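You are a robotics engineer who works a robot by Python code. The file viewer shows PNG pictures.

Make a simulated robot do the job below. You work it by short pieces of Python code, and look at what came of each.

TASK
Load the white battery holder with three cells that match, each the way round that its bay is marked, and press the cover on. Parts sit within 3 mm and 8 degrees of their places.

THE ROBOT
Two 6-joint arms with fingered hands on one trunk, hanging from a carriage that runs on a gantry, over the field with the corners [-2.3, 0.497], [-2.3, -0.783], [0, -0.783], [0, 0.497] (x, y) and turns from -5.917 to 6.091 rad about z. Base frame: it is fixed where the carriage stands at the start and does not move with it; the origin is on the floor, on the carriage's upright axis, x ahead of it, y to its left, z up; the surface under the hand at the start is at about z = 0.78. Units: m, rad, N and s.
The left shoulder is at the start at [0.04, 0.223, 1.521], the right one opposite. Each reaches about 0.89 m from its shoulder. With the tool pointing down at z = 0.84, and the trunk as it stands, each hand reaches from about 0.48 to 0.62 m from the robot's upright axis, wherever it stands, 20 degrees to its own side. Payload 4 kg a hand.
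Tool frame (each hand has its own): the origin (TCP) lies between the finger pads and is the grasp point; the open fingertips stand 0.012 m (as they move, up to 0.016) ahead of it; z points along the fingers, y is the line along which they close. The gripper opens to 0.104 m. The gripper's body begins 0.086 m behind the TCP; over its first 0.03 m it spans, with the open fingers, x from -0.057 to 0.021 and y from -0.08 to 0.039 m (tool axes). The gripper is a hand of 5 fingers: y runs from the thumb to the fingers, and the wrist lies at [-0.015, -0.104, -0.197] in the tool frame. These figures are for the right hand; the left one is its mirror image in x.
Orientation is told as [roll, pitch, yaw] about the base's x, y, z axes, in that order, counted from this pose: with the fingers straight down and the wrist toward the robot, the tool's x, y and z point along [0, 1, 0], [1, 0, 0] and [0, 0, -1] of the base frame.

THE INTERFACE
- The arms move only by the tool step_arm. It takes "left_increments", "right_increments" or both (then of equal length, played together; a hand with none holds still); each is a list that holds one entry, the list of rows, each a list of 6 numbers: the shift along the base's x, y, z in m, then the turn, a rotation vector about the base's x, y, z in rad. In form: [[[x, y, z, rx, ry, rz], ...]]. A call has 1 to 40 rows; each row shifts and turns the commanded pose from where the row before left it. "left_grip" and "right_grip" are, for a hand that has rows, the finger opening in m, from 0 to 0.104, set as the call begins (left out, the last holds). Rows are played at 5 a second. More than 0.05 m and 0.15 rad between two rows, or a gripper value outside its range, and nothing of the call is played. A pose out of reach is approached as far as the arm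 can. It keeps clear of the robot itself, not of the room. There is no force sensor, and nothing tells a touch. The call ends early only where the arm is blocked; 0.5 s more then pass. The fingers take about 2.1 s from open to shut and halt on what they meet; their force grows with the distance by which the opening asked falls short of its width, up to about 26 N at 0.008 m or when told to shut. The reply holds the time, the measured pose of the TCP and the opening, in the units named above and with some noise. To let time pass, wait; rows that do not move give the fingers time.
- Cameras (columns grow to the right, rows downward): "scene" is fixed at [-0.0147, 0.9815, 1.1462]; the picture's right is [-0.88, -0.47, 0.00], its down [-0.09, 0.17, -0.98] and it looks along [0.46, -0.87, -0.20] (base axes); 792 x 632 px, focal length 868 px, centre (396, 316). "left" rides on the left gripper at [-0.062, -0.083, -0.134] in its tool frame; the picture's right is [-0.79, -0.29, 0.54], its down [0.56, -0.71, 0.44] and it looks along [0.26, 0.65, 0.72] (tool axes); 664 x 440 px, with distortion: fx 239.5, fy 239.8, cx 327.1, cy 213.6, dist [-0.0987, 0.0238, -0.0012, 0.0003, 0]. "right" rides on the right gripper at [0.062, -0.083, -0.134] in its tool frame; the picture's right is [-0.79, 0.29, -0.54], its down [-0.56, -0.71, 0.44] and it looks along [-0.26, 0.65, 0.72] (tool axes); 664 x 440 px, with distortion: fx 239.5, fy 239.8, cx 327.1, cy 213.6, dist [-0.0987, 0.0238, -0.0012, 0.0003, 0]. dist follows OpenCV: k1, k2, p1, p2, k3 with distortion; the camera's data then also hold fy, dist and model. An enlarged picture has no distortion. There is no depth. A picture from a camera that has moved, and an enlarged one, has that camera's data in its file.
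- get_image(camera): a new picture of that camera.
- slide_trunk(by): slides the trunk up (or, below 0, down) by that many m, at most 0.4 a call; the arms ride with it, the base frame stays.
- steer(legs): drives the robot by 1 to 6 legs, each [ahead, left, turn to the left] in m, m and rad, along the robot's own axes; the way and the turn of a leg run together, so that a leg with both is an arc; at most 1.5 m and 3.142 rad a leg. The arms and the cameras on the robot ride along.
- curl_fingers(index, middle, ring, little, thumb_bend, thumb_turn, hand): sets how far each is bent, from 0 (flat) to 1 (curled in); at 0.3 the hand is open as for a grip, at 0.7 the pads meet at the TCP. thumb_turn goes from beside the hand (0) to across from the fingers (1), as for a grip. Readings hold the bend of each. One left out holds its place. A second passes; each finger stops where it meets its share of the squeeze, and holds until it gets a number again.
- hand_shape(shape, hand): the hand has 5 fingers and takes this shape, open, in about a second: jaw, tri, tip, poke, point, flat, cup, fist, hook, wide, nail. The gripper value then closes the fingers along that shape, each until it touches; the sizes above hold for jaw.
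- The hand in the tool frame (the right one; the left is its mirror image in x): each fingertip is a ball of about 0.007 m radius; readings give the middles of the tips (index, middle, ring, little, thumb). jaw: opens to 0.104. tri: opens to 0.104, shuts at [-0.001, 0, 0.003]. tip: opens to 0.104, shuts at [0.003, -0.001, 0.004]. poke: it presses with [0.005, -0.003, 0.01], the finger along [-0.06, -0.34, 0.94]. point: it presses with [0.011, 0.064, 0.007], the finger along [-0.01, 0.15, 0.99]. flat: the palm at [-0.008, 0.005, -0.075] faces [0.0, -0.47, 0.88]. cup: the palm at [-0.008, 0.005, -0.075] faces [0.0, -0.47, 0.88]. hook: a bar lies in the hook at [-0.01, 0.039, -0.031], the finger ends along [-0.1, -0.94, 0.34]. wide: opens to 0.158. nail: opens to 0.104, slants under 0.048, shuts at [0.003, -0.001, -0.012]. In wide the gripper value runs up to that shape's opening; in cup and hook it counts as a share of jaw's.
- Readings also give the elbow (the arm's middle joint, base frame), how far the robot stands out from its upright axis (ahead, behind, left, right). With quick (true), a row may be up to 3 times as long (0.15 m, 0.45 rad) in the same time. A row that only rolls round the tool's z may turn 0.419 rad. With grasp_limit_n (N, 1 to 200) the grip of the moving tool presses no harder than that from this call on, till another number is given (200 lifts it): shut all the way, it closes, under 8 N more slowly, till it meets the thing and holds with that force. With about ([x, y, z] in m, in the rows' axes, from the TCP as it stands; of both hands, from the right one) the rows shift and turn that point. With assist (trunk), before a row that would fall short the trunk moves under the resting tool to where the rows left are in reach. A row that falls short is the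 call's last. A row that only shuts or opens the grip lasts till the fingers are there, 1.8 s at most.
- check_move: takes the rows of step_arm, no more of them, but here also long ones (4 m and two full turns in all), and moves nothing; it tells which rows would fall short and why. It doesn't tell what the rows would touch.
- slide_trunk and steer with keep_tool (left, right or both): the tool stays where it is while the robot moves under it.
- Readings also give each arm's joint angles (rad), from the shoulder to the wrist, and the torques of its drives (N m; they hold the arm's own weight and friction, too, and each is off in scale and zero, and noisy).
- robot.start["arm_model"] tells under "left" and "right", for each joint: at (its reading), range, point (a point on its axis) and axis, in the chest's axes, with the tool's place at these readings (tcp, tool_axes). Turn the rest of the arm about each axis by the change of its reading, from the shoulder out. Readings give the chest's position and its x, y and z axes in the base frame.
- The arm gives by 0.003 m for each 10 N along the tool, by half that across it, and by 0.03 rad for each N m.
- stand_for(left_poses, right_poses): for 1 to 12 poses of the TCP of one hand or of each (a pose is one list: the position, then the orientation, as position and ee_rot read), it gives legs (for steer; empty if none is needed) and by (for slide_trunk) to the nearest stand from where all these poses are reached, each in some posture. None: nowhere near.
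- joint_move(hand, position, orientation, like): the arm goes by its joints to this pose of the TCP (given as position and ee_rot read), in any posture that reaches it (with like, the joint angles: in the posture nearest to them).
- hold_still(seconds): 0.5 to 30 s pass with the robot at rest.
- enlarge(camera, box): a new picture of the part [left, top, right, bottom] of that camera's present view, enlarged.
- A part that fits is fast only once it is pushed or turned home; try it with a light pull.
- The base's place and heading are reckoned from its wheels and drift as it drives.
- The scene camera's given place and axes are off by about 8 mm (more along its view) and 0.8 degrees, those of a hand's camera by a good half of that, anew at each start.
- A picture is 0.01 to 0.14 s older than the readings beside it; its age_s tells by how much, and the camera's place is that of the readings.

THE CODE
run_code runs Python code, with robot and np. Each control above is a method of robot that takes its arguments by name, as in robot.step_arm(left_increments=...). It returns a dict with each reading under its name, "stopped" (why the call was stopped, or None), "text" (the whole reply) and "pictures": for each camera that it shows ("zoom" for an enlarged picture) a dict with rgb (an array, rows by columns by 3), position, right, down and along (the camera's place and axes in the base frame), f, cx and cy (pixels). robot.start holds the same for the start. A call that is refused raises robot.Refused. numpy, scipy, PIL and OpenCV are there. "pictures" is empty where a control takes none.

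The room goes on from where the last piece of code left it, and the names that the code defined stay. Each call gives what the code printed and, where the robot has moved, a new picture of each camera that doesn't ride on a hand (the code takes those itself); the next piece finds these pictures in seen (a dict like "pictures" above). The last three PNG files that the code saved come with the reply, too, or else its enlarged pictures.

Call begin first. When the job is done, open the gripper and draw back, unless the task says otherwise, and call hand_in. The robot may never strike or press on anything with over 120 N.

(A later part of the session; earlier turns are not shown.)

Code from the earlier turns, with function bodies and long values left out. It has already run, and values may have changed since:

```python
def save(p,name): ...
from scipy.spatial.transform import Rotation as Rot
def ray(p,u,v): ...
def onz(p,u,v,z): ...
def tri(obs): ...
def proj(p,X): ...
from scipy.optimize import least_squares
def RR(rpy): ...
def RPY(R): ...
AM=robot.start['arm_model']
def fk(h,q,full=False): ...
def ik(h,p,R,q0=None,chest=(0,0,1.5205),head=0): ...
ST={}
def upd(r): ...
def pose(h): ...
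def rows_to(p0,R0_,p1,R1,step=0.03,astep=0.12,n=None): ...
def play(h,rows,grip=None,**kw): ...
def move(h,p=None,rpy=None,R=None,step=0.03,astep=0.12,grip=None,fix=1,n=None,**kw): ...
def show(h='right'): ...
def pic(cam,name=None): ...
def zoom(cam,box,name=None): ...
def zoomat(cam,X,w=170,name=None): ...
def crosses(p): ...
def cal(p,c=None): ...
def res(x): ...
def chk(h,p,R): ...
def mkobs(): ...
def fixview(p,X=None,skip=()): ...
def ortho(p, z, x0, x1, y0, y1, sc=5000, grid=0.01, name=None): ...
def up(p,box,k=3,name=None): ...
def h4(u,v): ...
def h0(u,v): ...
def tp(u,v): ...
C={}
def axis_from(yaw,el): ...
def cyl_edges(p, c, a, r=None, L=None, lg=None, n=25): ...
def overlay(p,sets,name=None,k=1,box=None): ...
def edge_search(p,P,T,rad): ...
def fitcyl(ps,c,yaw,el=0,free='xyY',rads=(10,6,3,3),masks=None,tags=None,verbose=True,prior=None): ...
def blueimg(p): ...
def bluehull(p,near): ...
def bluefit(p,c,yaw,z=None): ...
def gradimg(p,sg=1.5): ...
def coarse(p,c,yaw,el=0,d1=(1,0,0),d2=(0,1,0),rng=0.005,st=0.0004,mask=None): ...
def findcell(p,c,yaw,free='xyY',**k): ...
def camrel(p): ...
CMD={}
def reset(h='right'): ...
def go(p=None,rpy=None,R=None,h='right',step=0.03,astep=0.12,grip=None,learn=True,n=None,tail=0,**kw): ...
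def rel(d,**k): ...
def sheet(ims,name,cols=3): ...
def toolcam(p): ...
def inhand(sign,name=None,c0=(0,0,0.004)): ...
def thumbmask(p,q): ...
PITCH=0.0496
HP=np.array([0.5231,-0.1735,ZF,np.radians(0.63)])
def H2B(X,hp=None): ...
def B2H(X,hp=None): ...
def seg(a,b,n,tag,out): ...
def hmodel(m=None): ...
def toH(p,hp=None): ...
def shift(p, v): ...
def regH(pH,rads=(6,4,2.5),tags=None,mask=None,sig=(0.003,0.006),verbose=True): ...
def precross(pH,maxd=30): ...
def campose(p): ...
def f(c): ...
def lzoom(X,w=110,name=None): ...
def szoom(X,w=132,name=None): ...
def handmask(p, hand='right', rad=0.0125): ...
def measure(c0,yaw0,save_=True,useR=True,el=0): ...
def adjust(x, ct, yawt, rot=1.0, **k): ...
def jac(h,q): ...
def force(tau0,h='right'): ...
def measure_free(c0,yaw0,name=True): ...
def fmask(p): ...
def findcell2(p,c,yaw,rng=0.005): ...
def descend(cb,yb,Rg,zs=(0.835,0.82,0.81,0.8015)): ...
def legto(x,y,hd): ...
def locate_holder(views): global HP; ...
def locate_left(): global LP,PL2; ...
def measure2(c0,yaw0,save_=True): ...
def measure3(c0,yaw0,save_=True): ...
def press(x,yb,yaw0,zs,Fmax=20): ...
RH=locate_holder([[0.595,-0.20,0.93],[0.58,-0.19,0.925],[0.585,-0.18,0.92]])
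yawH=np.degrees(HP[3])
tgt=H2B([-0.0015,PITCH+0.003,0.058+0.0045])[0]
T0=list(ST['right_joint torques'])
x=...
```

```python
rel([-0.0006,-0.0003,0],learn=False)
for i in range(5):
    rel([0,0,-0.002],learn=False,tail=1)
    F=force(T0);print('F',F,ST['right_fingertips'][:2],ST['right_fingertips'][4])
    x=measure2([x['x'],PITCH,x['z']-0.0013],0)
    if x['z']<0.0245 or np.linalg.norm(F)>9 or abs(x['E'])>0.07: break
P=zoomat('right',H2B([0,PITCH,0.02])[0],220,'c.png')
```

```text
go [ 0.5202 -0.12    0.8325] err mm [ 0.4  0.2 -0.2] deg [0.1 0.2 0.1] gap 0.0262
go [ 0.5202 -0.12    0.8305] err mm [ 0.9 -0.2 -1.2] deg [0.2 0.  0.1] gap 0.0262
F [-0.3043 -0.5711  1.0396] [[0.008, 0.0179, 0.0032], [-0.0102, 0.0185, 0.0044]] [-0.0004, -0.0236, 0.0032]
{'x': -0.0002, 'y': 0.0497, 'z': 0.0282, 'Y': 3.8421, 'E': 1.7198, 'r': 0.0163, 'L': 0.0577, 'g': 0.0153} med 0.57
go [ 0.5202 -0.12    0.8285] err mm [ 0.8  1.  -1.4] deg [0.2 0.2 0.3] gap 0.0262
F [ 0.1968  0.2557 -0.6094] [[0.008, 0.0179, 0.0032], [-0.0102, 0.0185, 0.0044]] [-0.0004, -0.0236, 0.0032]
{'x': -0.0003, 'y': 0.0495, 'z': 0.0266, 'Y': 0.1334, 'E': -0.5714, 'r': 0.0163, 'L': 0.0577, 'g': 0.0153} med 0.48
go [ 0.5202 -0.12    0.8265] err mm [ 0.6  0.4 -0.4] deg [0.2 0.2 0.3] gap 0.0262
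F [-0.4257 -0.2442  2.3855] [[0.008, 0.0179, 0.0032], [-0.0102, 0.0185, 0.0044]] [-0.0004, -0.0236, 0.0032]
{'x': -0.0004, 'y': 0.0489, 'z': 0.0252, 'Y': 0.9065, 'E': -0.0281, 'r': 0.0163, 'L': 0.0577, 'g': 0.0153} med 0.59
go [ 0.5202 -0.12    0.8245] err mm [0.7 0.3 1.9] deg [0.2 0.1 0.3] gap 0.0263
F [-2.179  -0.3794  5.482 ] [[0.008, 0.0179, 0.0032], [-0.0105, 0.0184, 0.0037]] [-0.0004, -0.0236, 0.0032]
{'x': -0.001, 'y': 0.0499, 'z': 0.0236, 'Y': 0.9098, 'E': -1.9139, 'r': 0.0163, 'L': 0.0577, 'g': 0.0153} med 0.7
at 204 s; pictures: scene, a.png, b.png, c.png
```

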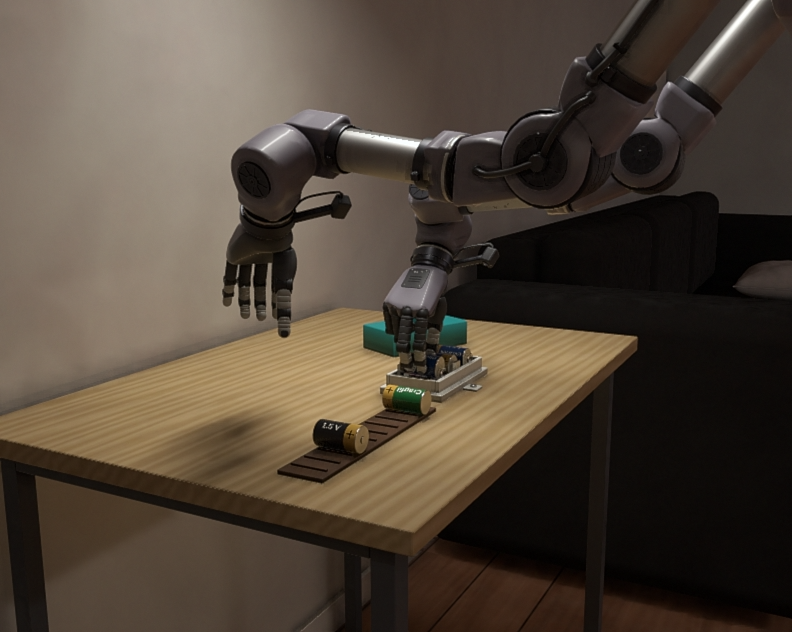

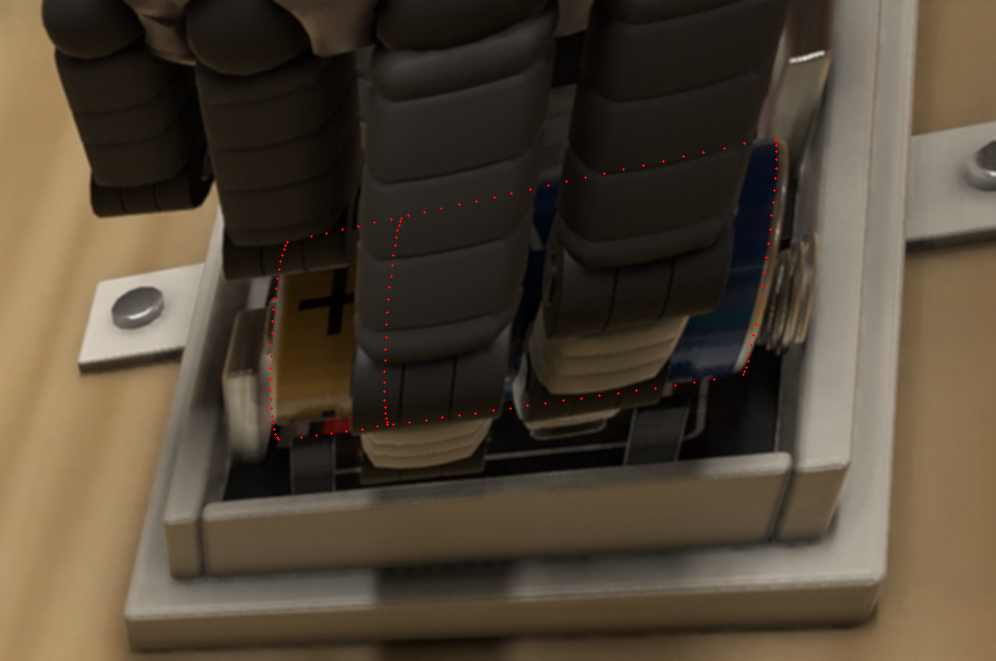

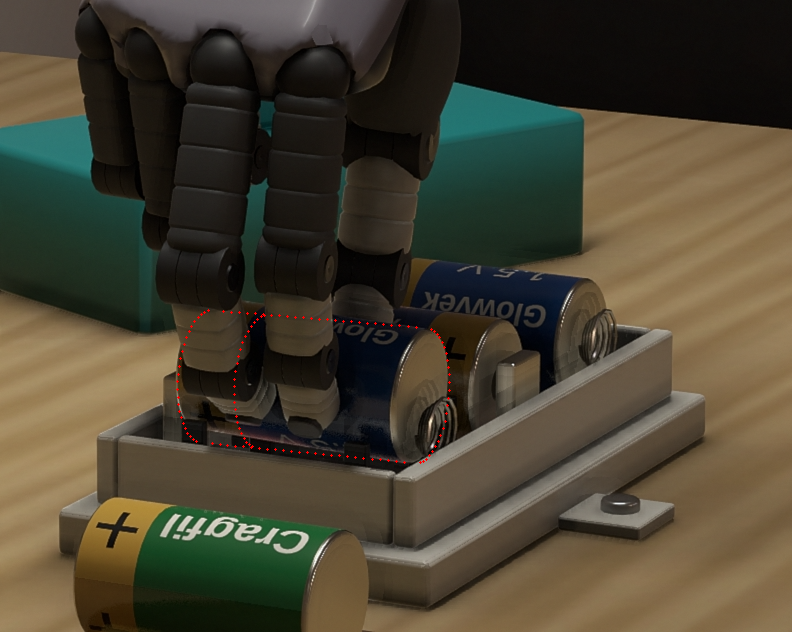

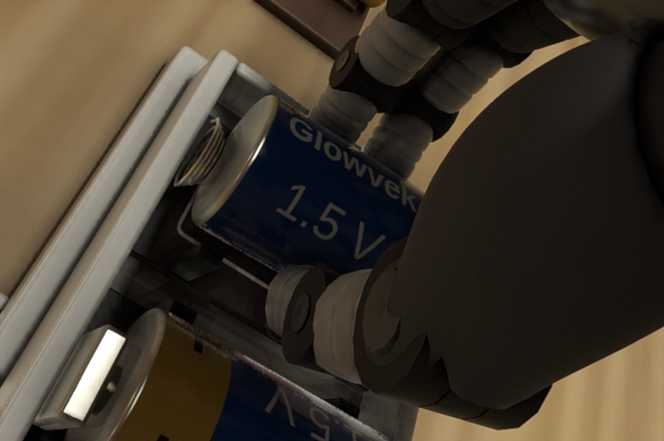

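```python
rel([0,0,0.002],learn=False,tail=1); print(force(T0))
rel([0,-0.002,0],learn=False,grip=0.037,n=2,tail=3); print(force(T0),ST['right_fingertips'])
rel([0,-0.0005,0.008],step=0.002,learn=False); rel([0,0,0.035],step=0.007,learn=False)
r=play('right',[[0.]*6]*6,grip=0.0035,grasp_limit_n=25); print(r['right_finger_gap'],r['right_fingertips'])
go(H2B([-0.002,PITCH,0.065])[0],[0,0,90+yawH],step=0.01)
go(H2B([-0.002,PITCH,0.054])[0],[0,0,90+yawH],step=0.004,tail=1)
T0=list(ST['right_joint torques'])
x=measure3([-0.001,PITCH,0.0246],0)
P=zoomat('right',H2B([0,PITCH,0.02])[0],220,'c.png')
```

```text
go [ 0.5202 -0.12    0.8265] err mm [0.6 0.2 0.3] deg [0.2 0.1 0.1] gap 0.0262
[-0.9148  1.5053 -0.1513]
go [ 0.5202 -0.122   0.8265] err mm [1.9 0.3 0.8] deg [0.1 0.1 0. ] gap 0.0373
[ 0.6407 -0.2194  0.4496] [[0.0088, 0.0265, 0.004], [-0.0103, 0.0256, 0.0037], [-0.0262, -0.0072, -0.0566], [-0.0425, -0.0101, -0.0621], [-0.0003, -0.0269, 0.0031]]
go [ 0.5202 -0.1225  0.8345] err mm [-0.5  0.9 -0.8] deg [0.1 0.1 0.1] gap 0.0373
go [ 0.5202 -0.1225  0.8695] err mm [ 1.3  1.3 -0.4] deg [0.1 0.1 0. ] gap 0.0373
0.0029 [[0.0063, 0.0098, 0.0035], [-0.0103, 0.0092, 0.0043], [-0.0256, -0.0068, -0.0558], [-0.0423, -0.0108, -0.0611], [0.0005, -0.0105, 0.0031]]
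go [ 0.5214 -0.1229  0.8621] err mm [ 0.6  0.4 -0.6] deg [-0.2 -0.1  0.2] gap 0.0029
go [ 0.5214 -0.1229  0.8511] err mm [ 0.9  0.3 -1. ] deg [-0.2 -0.1  0.2] gap 0.0029
{'x': -0.0008, 'y': 0.0496, 'z': 0.025, 'Y': -0.0096, 'E': 2.139, 'r': 0.0163, 'L': 0.0577, 'g': 0.0153} med 0.77
at 215 s; pictures: scene, a.png, b.png, c.png
```

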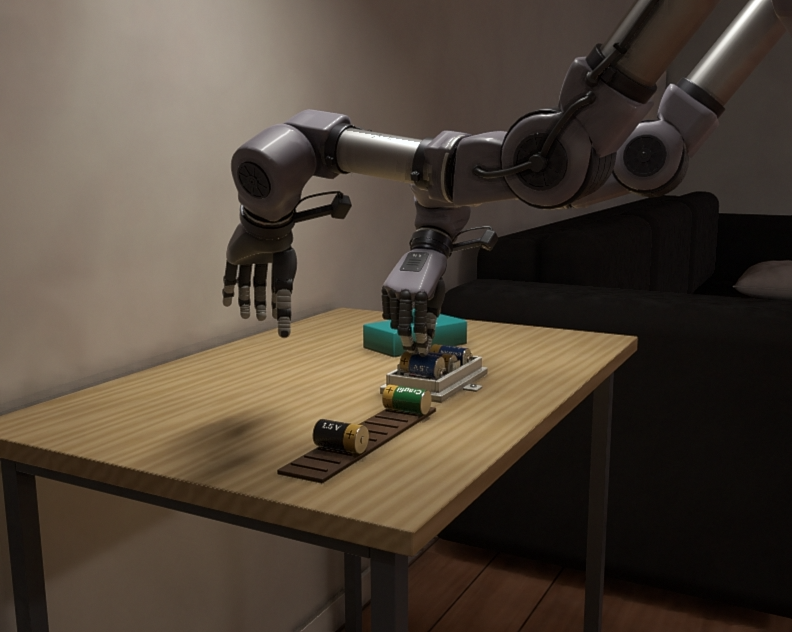

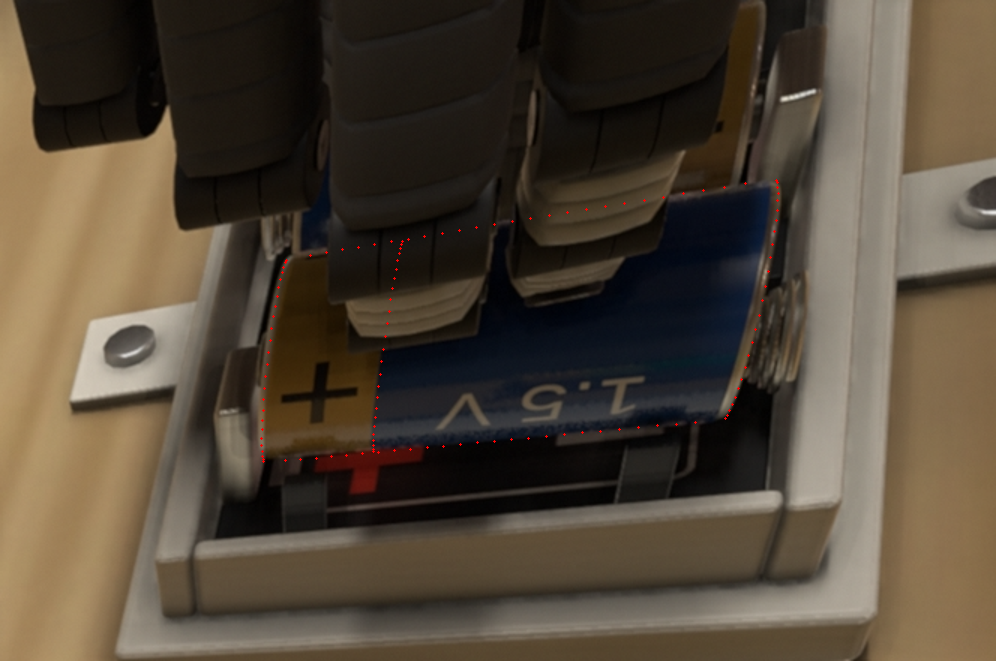

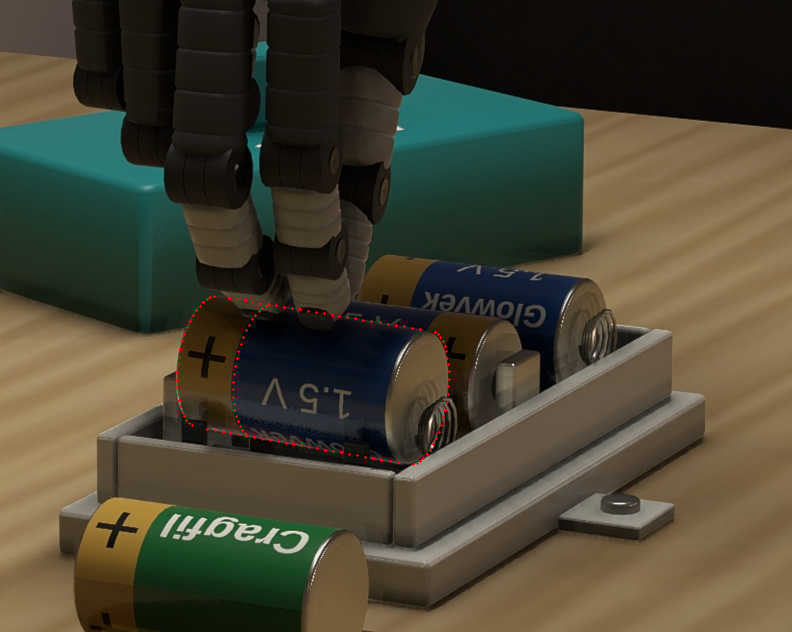

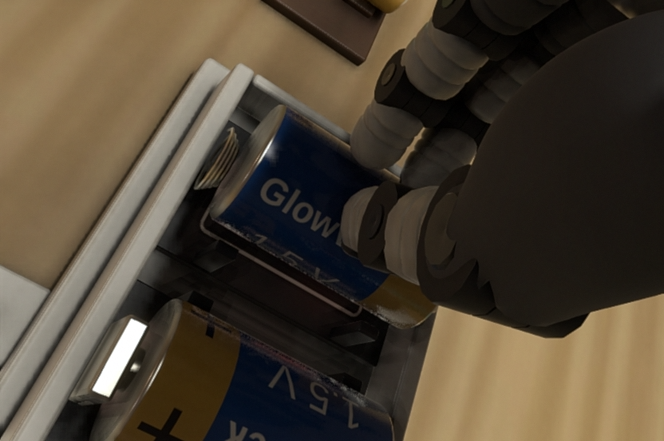

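```python
x=press(x,PITCH,0,(0.050,0.047,0.0445,0.042,0.0395,0.0375,0.0355,0.034,0.0325),Fmax=13)
```

```text
go [ 0.5214 -0.1229  0.8471] err mm [-0.2  1.6  0.1] deg [-0.1 -0.2  0.3] gap 0.0032
F [-0.4633 -0.0703  2.8279] [[0.0063, 0.0098, 0.0035], [-0.0103, 0.0092, 0.0043]] [0.0, -0.0087, 0.0026]
{'x': -0.0007, 'y': 0.0495, 'z': 0.0249, 'Y': 0.9593, 'E': 2.0306, 'r': 0.0163, 'L': 0.0577, 'g': 0.0153} med 0.89
go [ 0.5214 -0.1229  0.8441] err mm [1.9 2.5 2.1] deg [-0.  -0.3  0.2] gap 0.0077
F [-1.2826  0.4796  5.7767] [[0.0062, 0.0086, 0.0023], [-0.0103, 0.0092, 0.0043]] [0.0, -0.0107, 0.0022]
{'x': -0.0014, 'y': 0.051, 'z': 0.0245, 'Y': -1.9632, 'E': 0.0872, 'r': 0.0163, 'L': 0.0577, 'g': 0.0153} med 0.56
go [ 0.5214 -0.1229  0.8416] err mm [1.8 0.8 1.9] deg [ 0.3 -0.2  0.2] gap 0.0048
F [-0.4631  0.2234  4.9591] [[0.0061, 0.0065, 0.0033], [-0.0103, 0.0092, 0.0043]] [0.0012, -0.0079, 0.0025]
{'x': -0.0012, 'y': 0.0501, 'z': 0.0221, 'Y': 0.0091, 'E': 0.5128, 'r': 0.0163, 'L': 0.0577, 'g': 0.0153} med 0.73
go [ 0.5214 -0.1229  0.8391] err mm [1.3 0.4 1.8] deg [ 0.4 -0.2  0.3] gap 0.0049
F [-0.6572  0.0963  5.2414] [[0.0061, 0.0065, 0.0033], [-0.0103, 0.0092, 0.0043]] [-0.0005, -0.0077, 0.003]
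{'x': -0.0014, 'y': 0.0502, 'z': 0.0202, 'Y': -0.0312, 'E': 0.7581, 'r': 0.0163, 'L': 0.0577, 'g': 0.0153} med 0.71
go [ 0.5214 -0.1229  0.8366] err mm [1.9 1.7 0.9] deg [ 0.3 -0.3  0.2] gap 0.0049
F [-0.8407  0.4333  6.2154] [[0.0061, 0.0065, 0.0033], [-0.0105, 0.01, 0.0039]] [-0.0005, -0.0077, 0.003]
{'x': -0.0014, 'y': 0.0513, 'z': 0.0203, 'Y': 0.134, 'E': 0.0073, 'r': 0.0163, 'L': 0.0577, 'g': 0.0153} med 0.68
go [ 0.5214 -0.1229  0.8346] err mm [1.9 1.6 2.4] deg [ 0.3 -0.3  0.2] gap 0.0049
F [-1.1702  0.1804  8.0444] [[0.0061, 0.0065, 0.0033], [-0.0105, 0.01, 0.0039]] [-0.0005, -0.0077, 0.003]
{'x': -0.0015, 'y': 0.0515, 'z': 0.0181, 'Y': -0.5604, 'E': 0.0743, 'r': 0.0163, 'L': 0.0577, 'g': 0.0153} med 0.3
go [ 0.5214 -0.1229  0.8326] err mm [2.3 1.  5.4] deg [ 0.3 -0.2  0.2] gap 0.0049
F [-3.1796 -0.4026 13.4226] [[0.0065, 0.0058, 0.0033], [-0.0101, 0.0088, 0.0043]] [-0.0005, -0.0077, 0.003]
{'x': -0.0012, 'y': 0.0499, 'z': 0.0162, 'Y': 0.0849, 'E': 0.5721, 'r': 0.0163, 'L': 0.0577, 'g': 0.0153} med 0.3
at 221 s; pictures: scene, a.png, b.png
```

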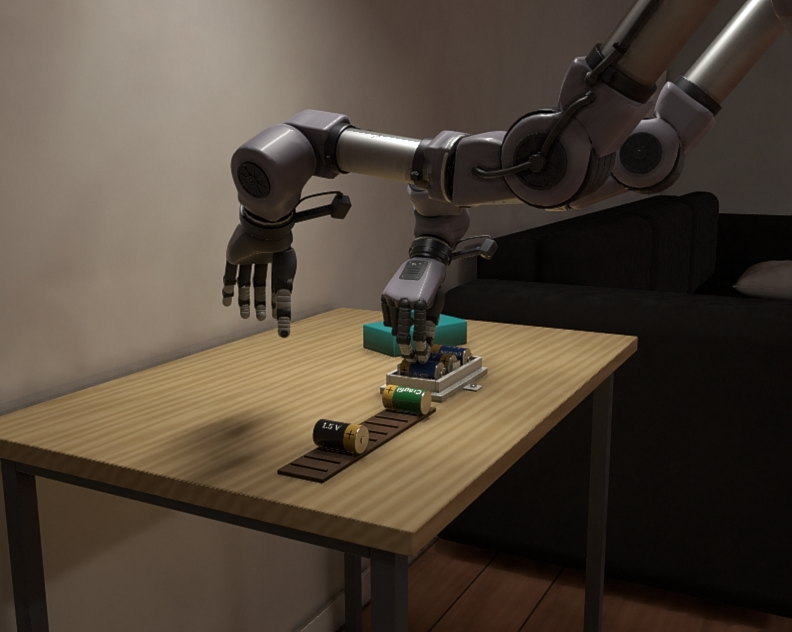

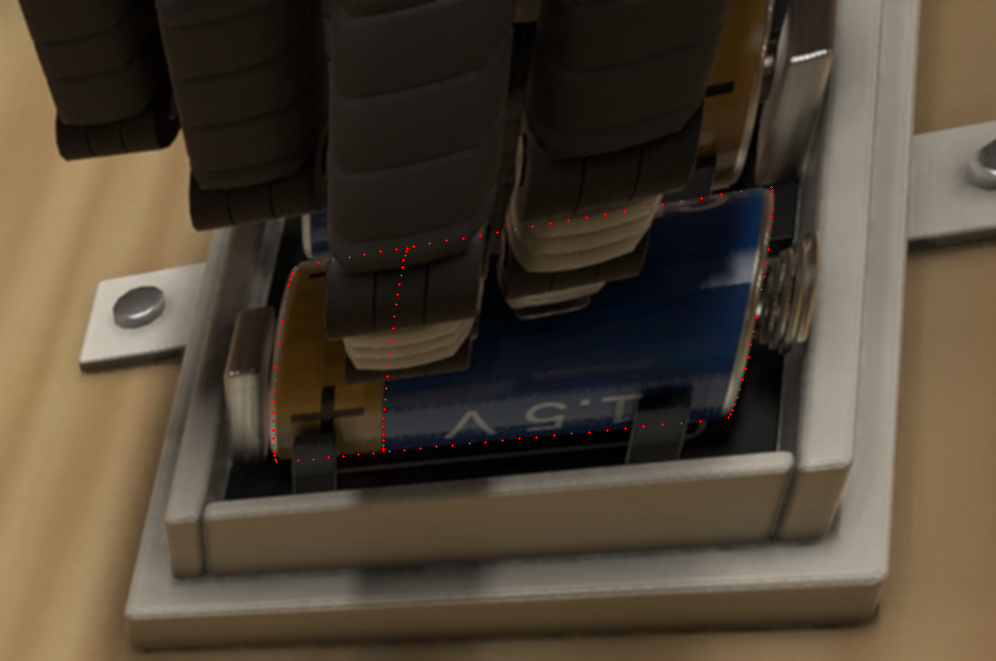

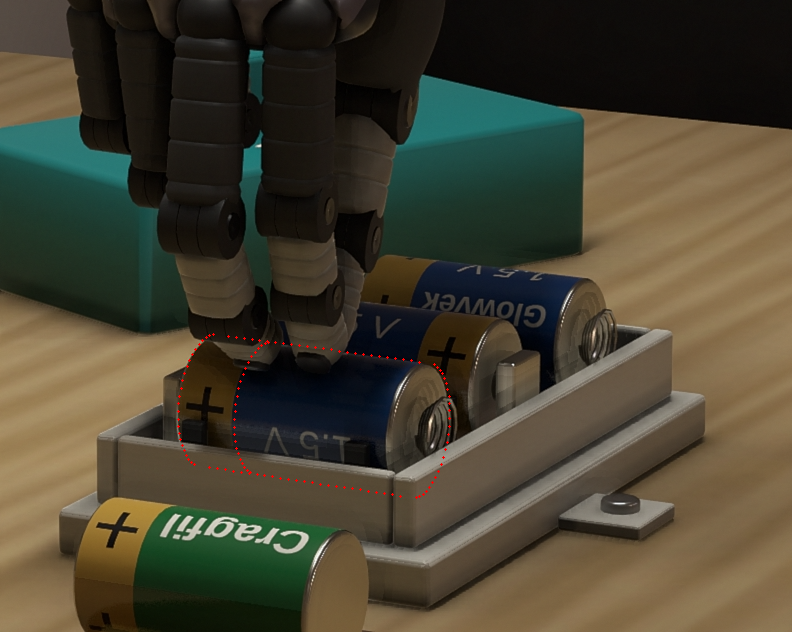

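```python
go(H2B([-0.002,PITCH,0.034])[0],learn=False,tail=1); print(force(T0))
rel([0,0,0.03],step=0.006,learn=False)
go(H2B([-0.001,0,0.06])[0],step=0.01); go(H2B([-0.001,0,0.046])[0],step=0.004,tail=1); T0=list(ST['right_joint torques'])
for z in (0.041,0.038,0.0355,0.034):
    go(H2B([-0.001,0,z])[0],step=0.002,learn=False,tail=1); F=force(T0); print(F)
    if np.linalg.norm(F)>12: break
rel([0,0,0.03],step=0.006,learn=False); go([0.585,-0.20,0.93])
Lz=lzoom([0,0,0.016],210); Sz=szoom([0,0,0.03]); Rz,v=regH(toH(cal(zoomat('right',H2B([0,0,0.01])[0],280))))
Es=[]
for c0,y0 in (([-0.0012,PITCH,0.016],0),([0.0012,0,0.016],np.pi),([-0.0012,-PITCH,0.016],0)):
    x,E=fitcyl([Lz,Sz,Rz],c0,y0,0,free='xyzYE',rads=(5,4,3,3),prior=dict(Y=0.01,E=0.01)); Es.append(E)
overlay(Lz,[E[0] for E in Es],'a.png',k=1.5);overlay(Sz,[E[1] for E in Es],'b.png');overlay(Rz,[E[2] for E in Es],'c.png',k=1.5)
```

```text
go [ 0.5214 -0.1229  0.8311] err mm [2.4 1.1 6.9] deg [ 0.3 -0.3  0.2] gap 0.0049
[-5.9368 -1.144  19.5   ]
go [ 0.5214 -0.1229  0.8611] err mm [ 0.8  0.3 -0.2] deg [ 0.3 -0.3  0.1] gap 0.0041
go [ 0.523  -0.1725  0.8571] err mm [-0.2  0.4  0.3] deg [ 0.3 -0.2  0.2] gap 0.0041
go [ 0.523  -0.1725  0.8431] err mm [-0.1  0.5 -0.1] deg [ 0.2 -0.   0.1] gap 0.0041
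go [ 0.523  -0.1725  0.8381] err mm [-0.5  0.3  0.4] deg [ 0.2 -0.1  0.1] gap 0.0042
[-0.2233  0.4688  1.749 ]
go [ 0.523  -0.1725  0.8351] err mm [1.  1.8 3. ] deg [ 0.4 -0.1  0.2] gap 0.0045
[-1.8554  0.4747  6.6808]
go [ 0.523  -0.1725  0.8326] err mm [1.4 0.3 4.6] deg [ 0.5 -0.3  0.2] gap 0.0016
[-2.9757  0.818  13.906 ]
go [ 0.523  -0.1725  0.8626] err mm [ 0.1  0.8 -0.6] deg [ 0.2 -0.1  0.1] gap 0.0028
go [ 0.585 -0.2    0.93 ] err mm [ 0.5 -0.3 -0.6] deg [ 0.2 -0.   0.2] gap 0.0028
regH [0.5 0.8 0.5] [-0.04 -0.16 -0.1 ] med 0.26
{'x': -0.0012, 'y': 0.0499, 'z': 0.0161, 'Y': -1.3462, 'E': -0.0299, 'r': 0.0163, 'L': 0.0577, 'g': 0.0153} med 0.49
{'x': 0.0008, 'y': 0.0008, 'z': 0.0161, 'Y': 179.0634, 'E': 0.2001, 'r': 0.0163, 'L': 0.0577, 'g': 0.0153} med 0.74
{'x': -0.0011, 'y': -0.0496, 'z': 0.0155, 'Y': -0.8134, 'E': 0.9308, 'r': 0.0163, 'L': 0.0577, 'g': 0.0153} med 0.71
at 231 s; pictures: scene, a.png, b.png, c.png
```

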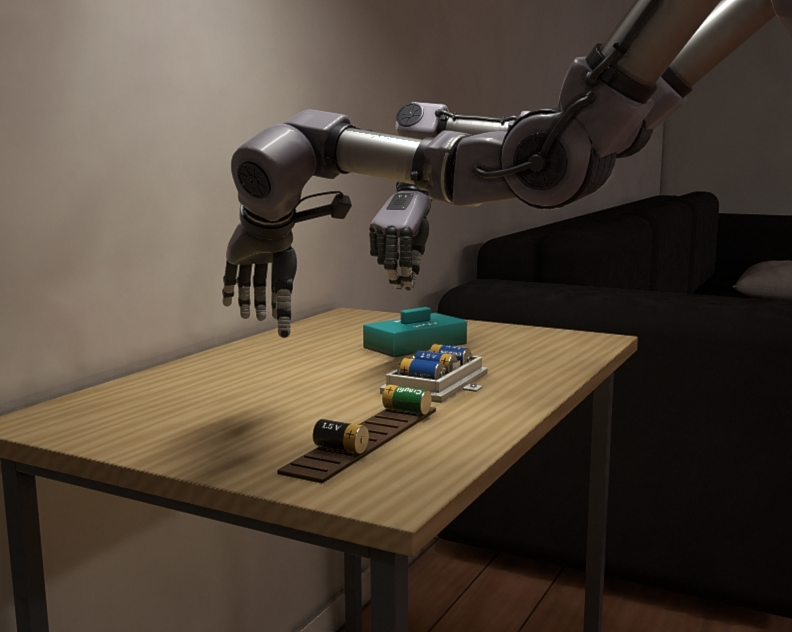

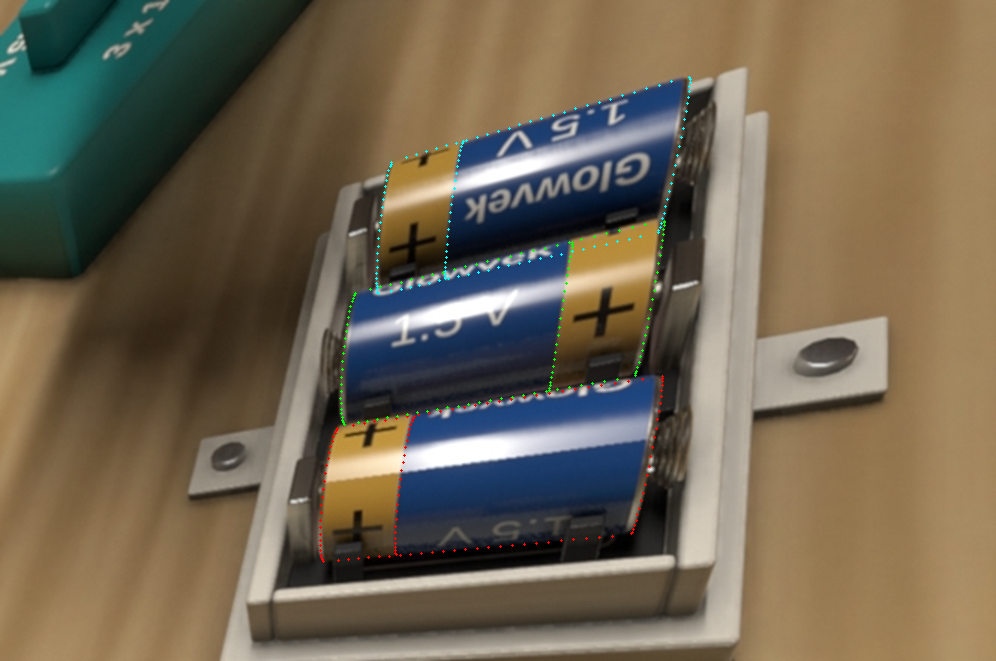

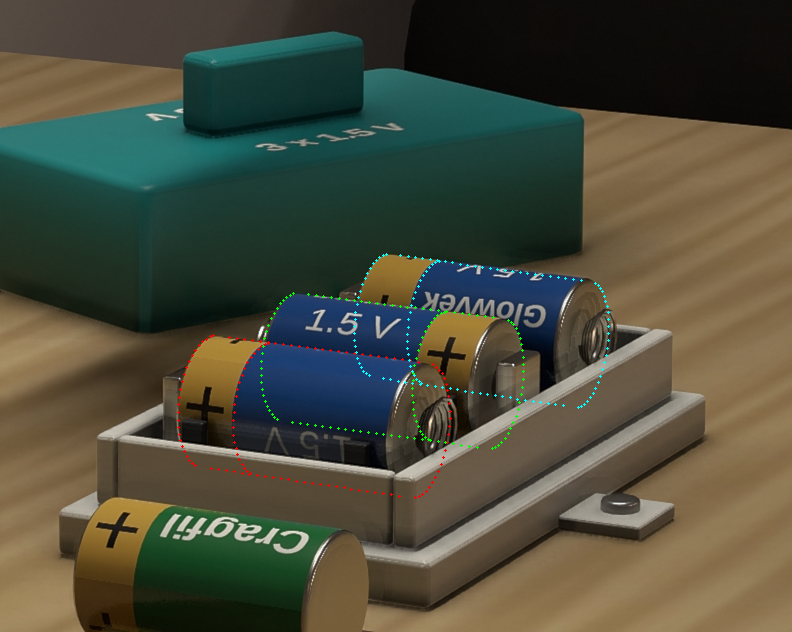

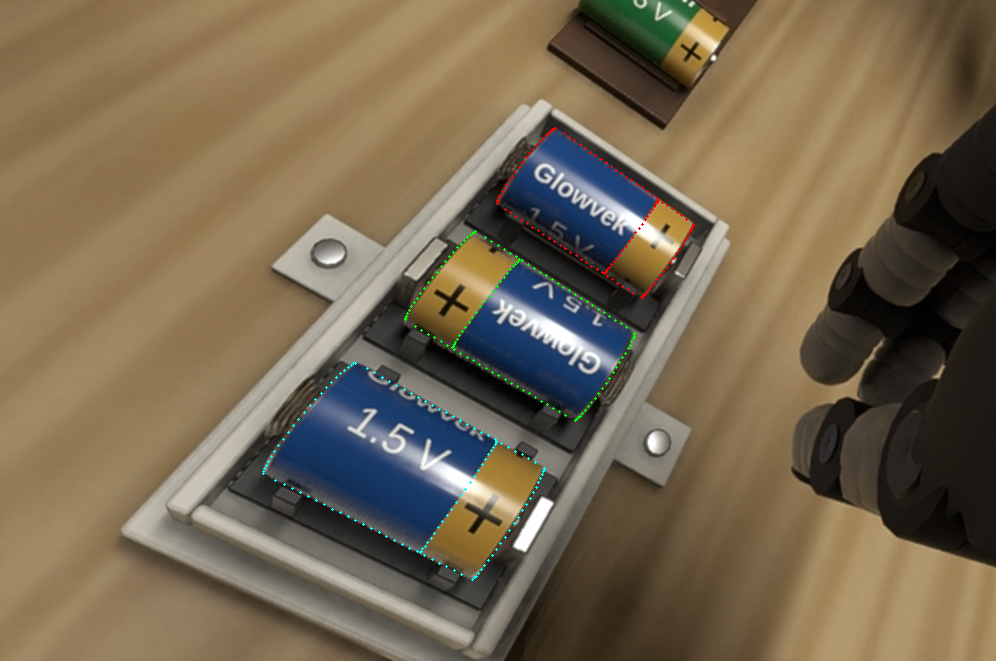

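```python
CM=dict(hx=0.047,hy=0.0845,h=0.043,rr=0.003,rb=0.001,kx=0.007,ky=0.03,kh=0.02)
def box_sil(o,c,R,hx,hy,z0,z1,rr,rb,n=(14,24,6),skipbottom=False):
    P=[];T=[];G=[]; ol=R.T@(o-c)
    lo=np.array([-hx,-hy,z0]);hi=np.array([hx,hy,z1])
    def front(ax,s_): return (ol[ax]-(hi[ax] if s_>0 else lo[ax]))*s_>0
    for ax in range(3):
        a,b=[i for i in range(3) if i!=ax]
        for sa in(1,-1):
            for sb in (1,-1):
                bottom=(b==2 and sb<0)
                if bottom and skipbottom: continue
                vis=front(a,sa)!=front(b,sb)
                r_=rb if bottom else rr
                ctr=np.zeros(3);ctr[a]=(hi[a] if sa>0 else lo[a])-sa*r_;ctr[b]=(hi[b] if sb>0 else lo[b])-sb*r_
                t=np.eye(3)[ax];d=ol-ctr;d[ax]=0;nn=np.cross(t,d);nn/=np.linalg.norm(nn)
                out=np.zeros(3);out[a]=sa;out[b]=sb
                if nn@out<0: nn=-nn
                m=min(0.005,(hi[ax]-lo[ax])*0.25)
                for u in np.linspace(lo[ax]+m,hi[ax]-m,n[ax]):
                    q=ctr+r_*nn;q[ax]=u;P.append(c+R@q);T.append(R@t);G.append(1.0*vis)
    return P,T,G
def cover_edges(p,v,m=None,knob=False):
    m=CM if m is None else m
    R=Rot.from_euler('xyz',v[3:6]).as_matrix();c=np.array(v[:3])
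    P,T,G=box_sil(p['position'],c,R,m['hx'],m['hy'],0,m['h'],m['rr'],m['rb'])
    if knob:
        a,b,g=box_sil(p['position'],c,R,m['kx'],m['ky'],m['h'],m['h']+m['kh'],0.002,0,n=(3,10,3),skipbottom=True);P+=a;T+=b;G+=g
    return np.array(P),np.array(T),np.array(G)
def fitcover(ps,v,free=(0,1,5),dims=(),rads=(10,6,4,3),masks=None,prior=None,knob=False):
    v=np.array(v,float);v0=v.copy();m=dict(CM);free=list(free)
    for rad in rads:
        M=[]
        for i,p in enumerate(ps):
            P,T,G=cover_edges(p,v,m,knob);e,nn,wt=edge_search(p,P,T,rad);wt=wt*G
            if masks and masks[i] is not None: wt=wt*masks[i](e)
            M.append((e,nn,wt))
        def un(z):
            vv=v.copy();vv[free]=z[:len(free)];mm=dict(m);mm.update(zip(dims,z[len(free):]));return vv,mm
        def f(z):
            vv,mm=un(z)
            o=[np.sum((proj(p,cover_edges(p,vv,mm,knob)[0])-e)*nn,1)*wt for p,(e,nn,wt) in zip(ps,M)]
            if prior is not None: o.append((vv-v0)/np.array(prior))
            return np.concatenate(o)
        s_=least_squares(f,np.r_[v[free],[m[k] for k in dims]],loss='cauchy',f_scale=1.0,x_scale=0.001)
        v,m=un(s_.x)
    print('cover',v[:3],np.degrees(v[3:]).round(2),{k:round(float(m[k]),4) for k in dims},'med',np.median(np.abs(s_.fun[s_.fun!=0])).round(2))
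    Es=[]
    for p in ps:
        P,T,G=cover_edges(p,v,m,knob);Es.append(P[G>0])
    return v,m,Es
ZT=0.7805
v=np.array([0.6628,-0.3865,ZT,0,0,np.radians(-24)])
Ss=cal(zoom('scene',[350,290,490,402]))
v,m,Es=fitcover([C[0],C[1],C[2],Ss],v,free=(0,1,5),dims=('hx','hy','h','rr'))
sheet([overlay(p,[E]).resize((664,441)) if i==3 else overlay(p,[E]) for i,(p,E) in enumerate(zip([C[0],C[1],C[2],Ss],Es))],'a.png',2)
```

```text
cover [ 0.6644 -0.3868  0.7805] [  0.     0.   -24.18] {'hx': 0.0486, 'hy': 0.0871, 'h': 0.0457, 'rr': 0.0159} med 0.49
at 231 s; pictures: a.png
```

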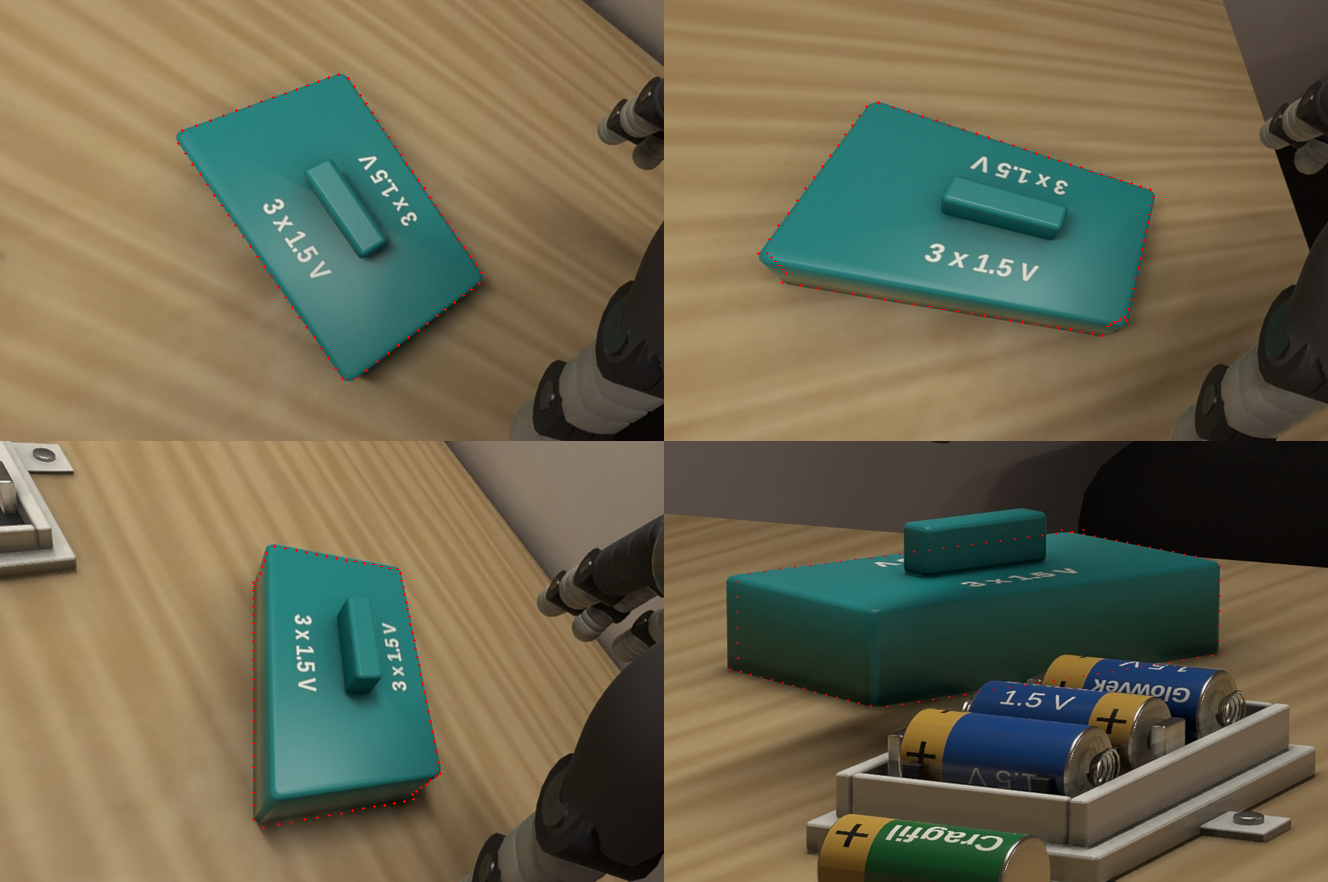

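```python
v=np.array([0.6635,-0.3868,ZT,0,0,np.radians(-24.2)])
v,m,Es=fitcover([C[0],C[1],C[2]],v,free=(0,1,5),dims=('hx','hy','h'))
v_,m_,Es=fitcover([Ss],v,free=(0,1,2),dims=('h',),knob=True)
overlay(Ss,Es,'b.png',k=1.4)
Rg=RR(np.radians([0,0,-24.2]))
for z in (0.96,0.84): print(ik('right',[v[0],v[1],z],Rg,AM['right']['at'],chest=ST['chest position']))
go([0.60,-0.38,0.97],[0,0,10],grip=0.045)
C2=[]
for p_ in ([0.625,-0.45,0.96],[0.645,-0.42,0.94],[0.6635,-0.3868,0.94]):
    go(p_,R=Rg); C2.append(cal(zoomat('right',[v[0],v[1],0.82],330)))
    fitcover([C2[-1]],v,free=(0,1,5),masks=[fmask(C2[-1])])
v2,m2,Es=fitcover(C2,v,free=(0,1,5),dims=('hx','hy'),masks=[fmask(p) for p in C2],knob=True)
sheet([overlay(p,[E]) for p,E in zip(C2,Es)],'a.png',2)
```

```text
cover [ 0.6629 -0.3869  0.7805] [  0.     0.   -24.34] {'hx': 0.0471, 'hy': 0.085, 'h': 0.0421} med 0.52
cover [ 0.6688 -0.3904  0.7787] [  0.     0.   -24.34] {'h': 0.0438} med 0.42
(array([ 0.6084,  0.0871,  0.    ,  1.0664, -0.1841, -1.0795,  0.4318]), np.float64(2.1547285976108923e-13), np.float64(0.48857963113299907))
(array([ 0.7312,  0.074 ,  0.    ,  0.4224, -0.328 , -0.5741,  0.6133]), np.float64(6.433942620516743e-10), np.float64(0.3875260032393714))
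go [ 0.6  -0.38  0.97] err mm [-1.   0.4 -1.4] deg [-0.  -0.1  0.1] gap 0.0441
go [ 0.625 -0.45   0.96 ] err mm [-1.1 -0.1 -0.9] deg [-0.  -0.3  0.2] gap 0.0441
cover [ 0.6632 -0.3865  0.7805] [  0.     0.   -24.25] {} med 0.24
go [ 0.645 -0.42   0.94 ] err mm [-0.2  0.5 -2.9] deg [-0.1 -0.3  0.3] gap 0.0441
cover [ 0.6643 -0.3866  0.7805] [  0.    0.  -24.3] {} med 0.25
go [ 0.6635 -0.3868  0.94  ] err mm [-1.   0.1  0.5] deg [-0.1  0.  -0.2] gap 0.0441
cover [ 0.6646 -0.3867  0.7805] [  0.     0.   -24.18] {} med 0.25
cover [ 0.6642 -0.3868  0.7805] [  0.     0.   -24.26] {'hx': 0.0471, 'hy': 0.0847} med 0.45
at 238 s; pictures: scene, b.png, a.png
```

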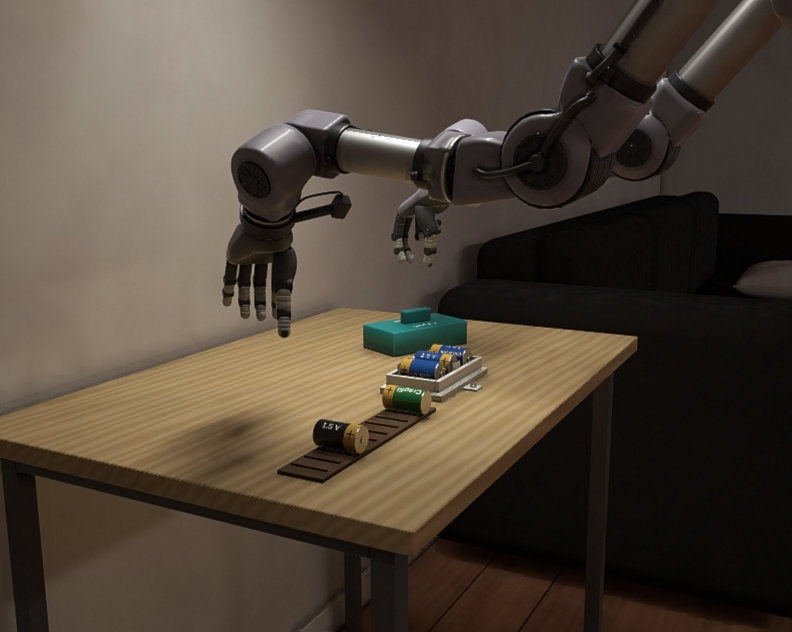

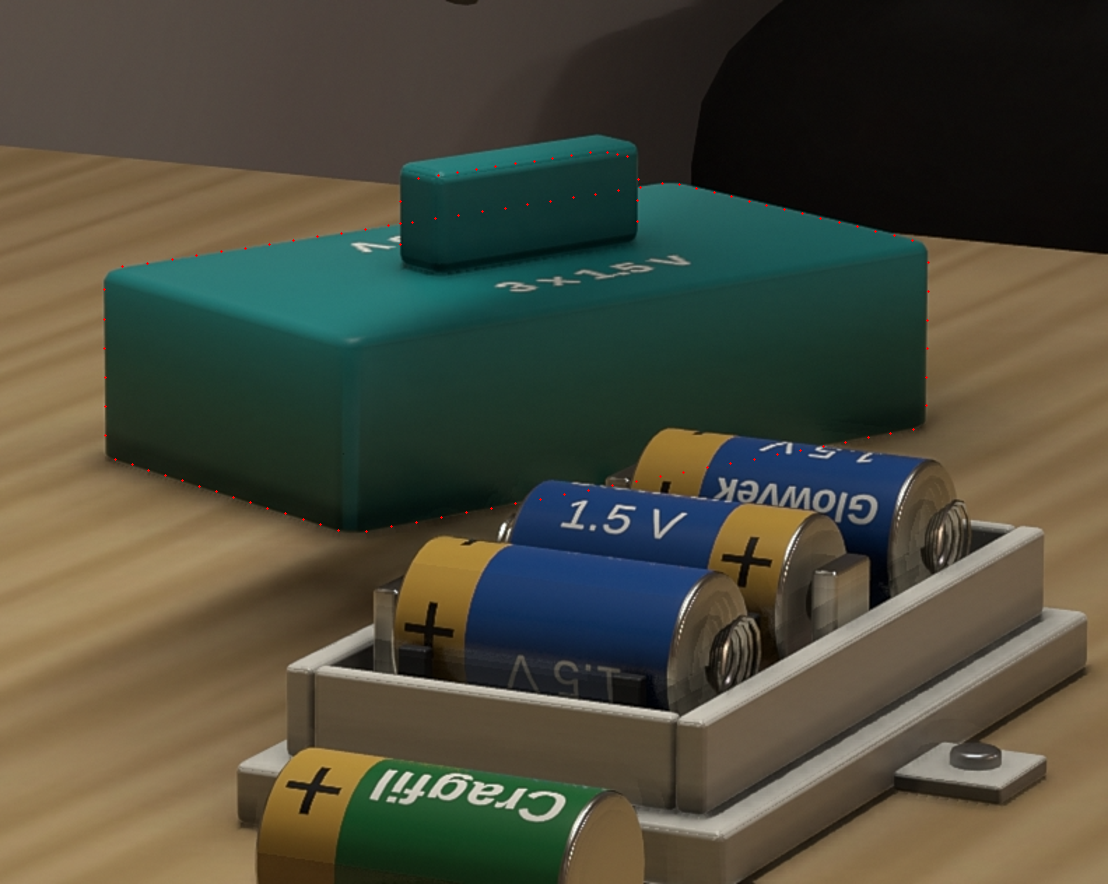

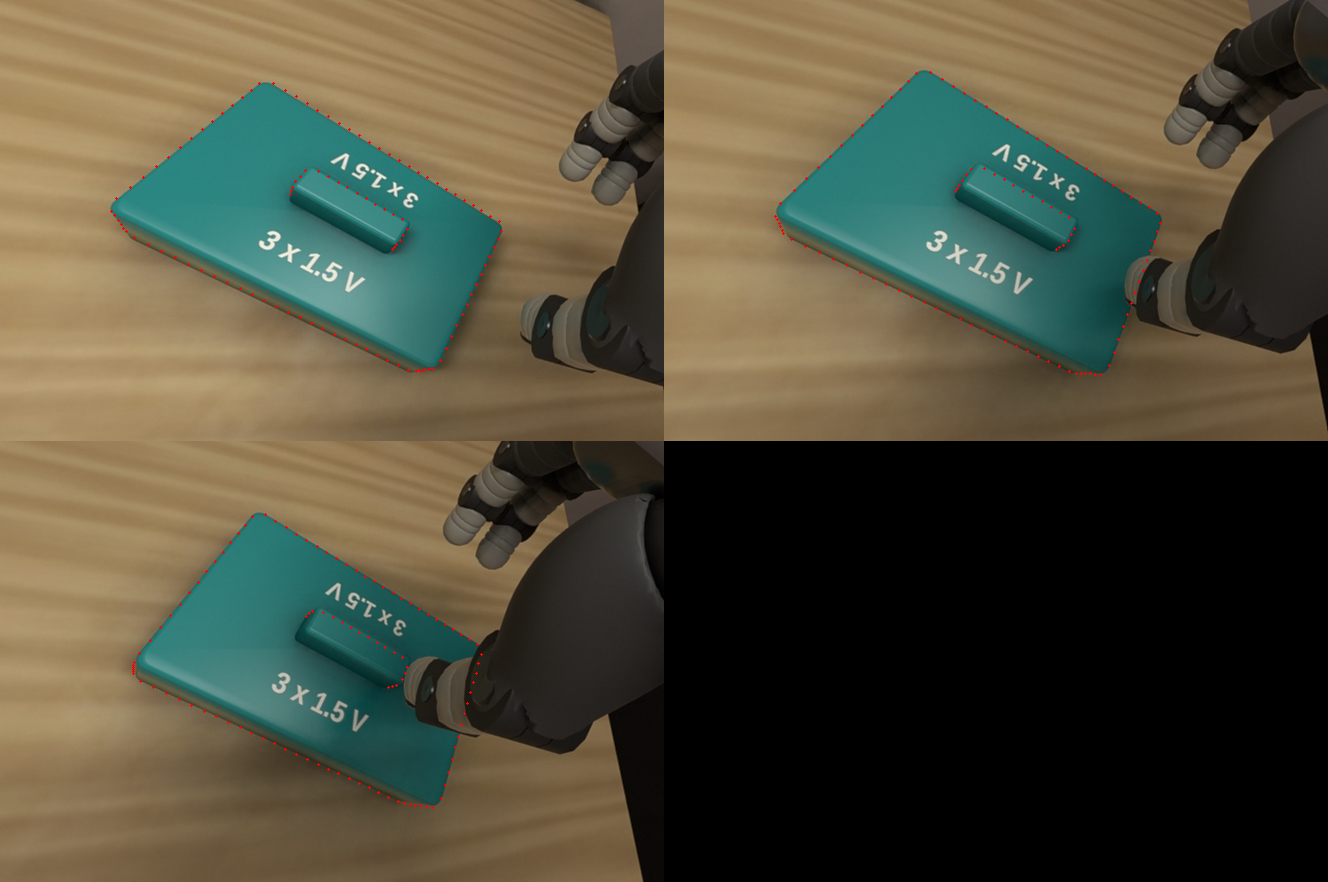

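```python
CM.update(hx=0.0471,hy=0.0848,h=0.0438,kh=0.024); ZT=0.780
Rp=RR([0,0,HP[3]])
for z in (0.93,0.87,0.845):
    print(ik('right',[HP[0],HP[1],z],Rp,AM['right']['at'],chest=ST['chest position'])); print(chk('right',np.array([HP[0],HP[1],z]),Rp).split('\n')[0])
for ry,cz in ((0.03,1.403),(0.03,1.37),(0.06,1.36)):
    print(ry,cz,ik('right',[0.664,-0.387,0.84],Rg,AM['right']['at'],chest=(-0.005,ry,cz)),ik('right',[HP[0],HP[1],0.93],Rp,AM['right']['at'],chest=(-0.005,ry,cz)))
```

```text
(array([ 0.1505, -0.3653,  0.    ,  1.6422, -0.3441, -1.1426, -0.0421]), np.float64(2.9770681031020044e-09), np.float64(0.036144153250529))
right hand would fall short: row 5, 6 (row 5: the arm would meet the robot's body; short by 0.037 m and 0.07 rad; no clear posture reaches the last pose from here; it does with the tool turned by [-0.262, 0.0, 0.0] rad about the base axes; with assist the robot looks for a place from which the rows are in reach)
(array([ 0.1334, -0.3162,  0.    ,  1.4722, -0.3264, -0.9647,  0.0213]), np.float64(2.559396750288747e-08), np.float64(0.08520521721369634))
right hand would fall short: row 5, 6 (row 5: the arm would meet the robot's body; short by 0.029 m and 0.052 rad; no clear posture reaches the last pose from here; it does with the tool turned by [0.262, 0.0, 0.0] rad about the base axes; with assist the robot looks for a place from which the rows are in reach)
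(array([ 0.1363, -0.2967,  0.    ,  1.3879, -0.3253, -0.8869,  0.0517]), np.float64(1.956361223121272e-11), np.float64(0.1046919660549217))
right hand would fall short: row 5, 6 (row 5: the arm would meet the robot's body; short by 0.024 m and 0.035 rad; the last pose is in reach with the trunk moved by 0.15 m; with assist the robot looks for a place from which the rows are in reach)
0.03 1.403 (array([ 0.8661,  0.1597,  0.    ,  0.1469, -0.2459, -0.4041,  0.5298]), np.float64(0.004781647949742996), np.float64(0.11202454409228418)) (array([ 0.1505, -0.1998,  0.    ,  1.6956, -0.1802, -1.1982, -0.0401]), np.float64(2.935349518626481e-11), np.float64(0.20159394337373046))
0.03 1.37 (array([ 0.7241,  0.1687,  0.    ,  0.557 , -0.1304, -0.6797,  0.4258]), np.float64(2.1695655073202223e-11), np.float64(0.5221014767371214)) (array([ 0.1754, -0.2154,  0.    ,  1.7734, -0.1909, -1.2991, -0.0573]), np.float64(2.2736527076875558e-13), np.float64(0.18604988760890878))
0.06 1.36 (array([ 0.7573,  0.2159,  0.    ,  0.5239, -0.0573, -0.675 ,  0.3563]), np.float64(7.798344309425626e-09), np.float64(0.48894658540886504)) (array([ 0.1833, -0.1224,  0.    ,  1.8113, -0.1043, -1.3475, -0.0421]), np.float64(4.1826703382552613e-10), np.float64(0.27898138310363557))
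at 238 s; pictures: scene
```

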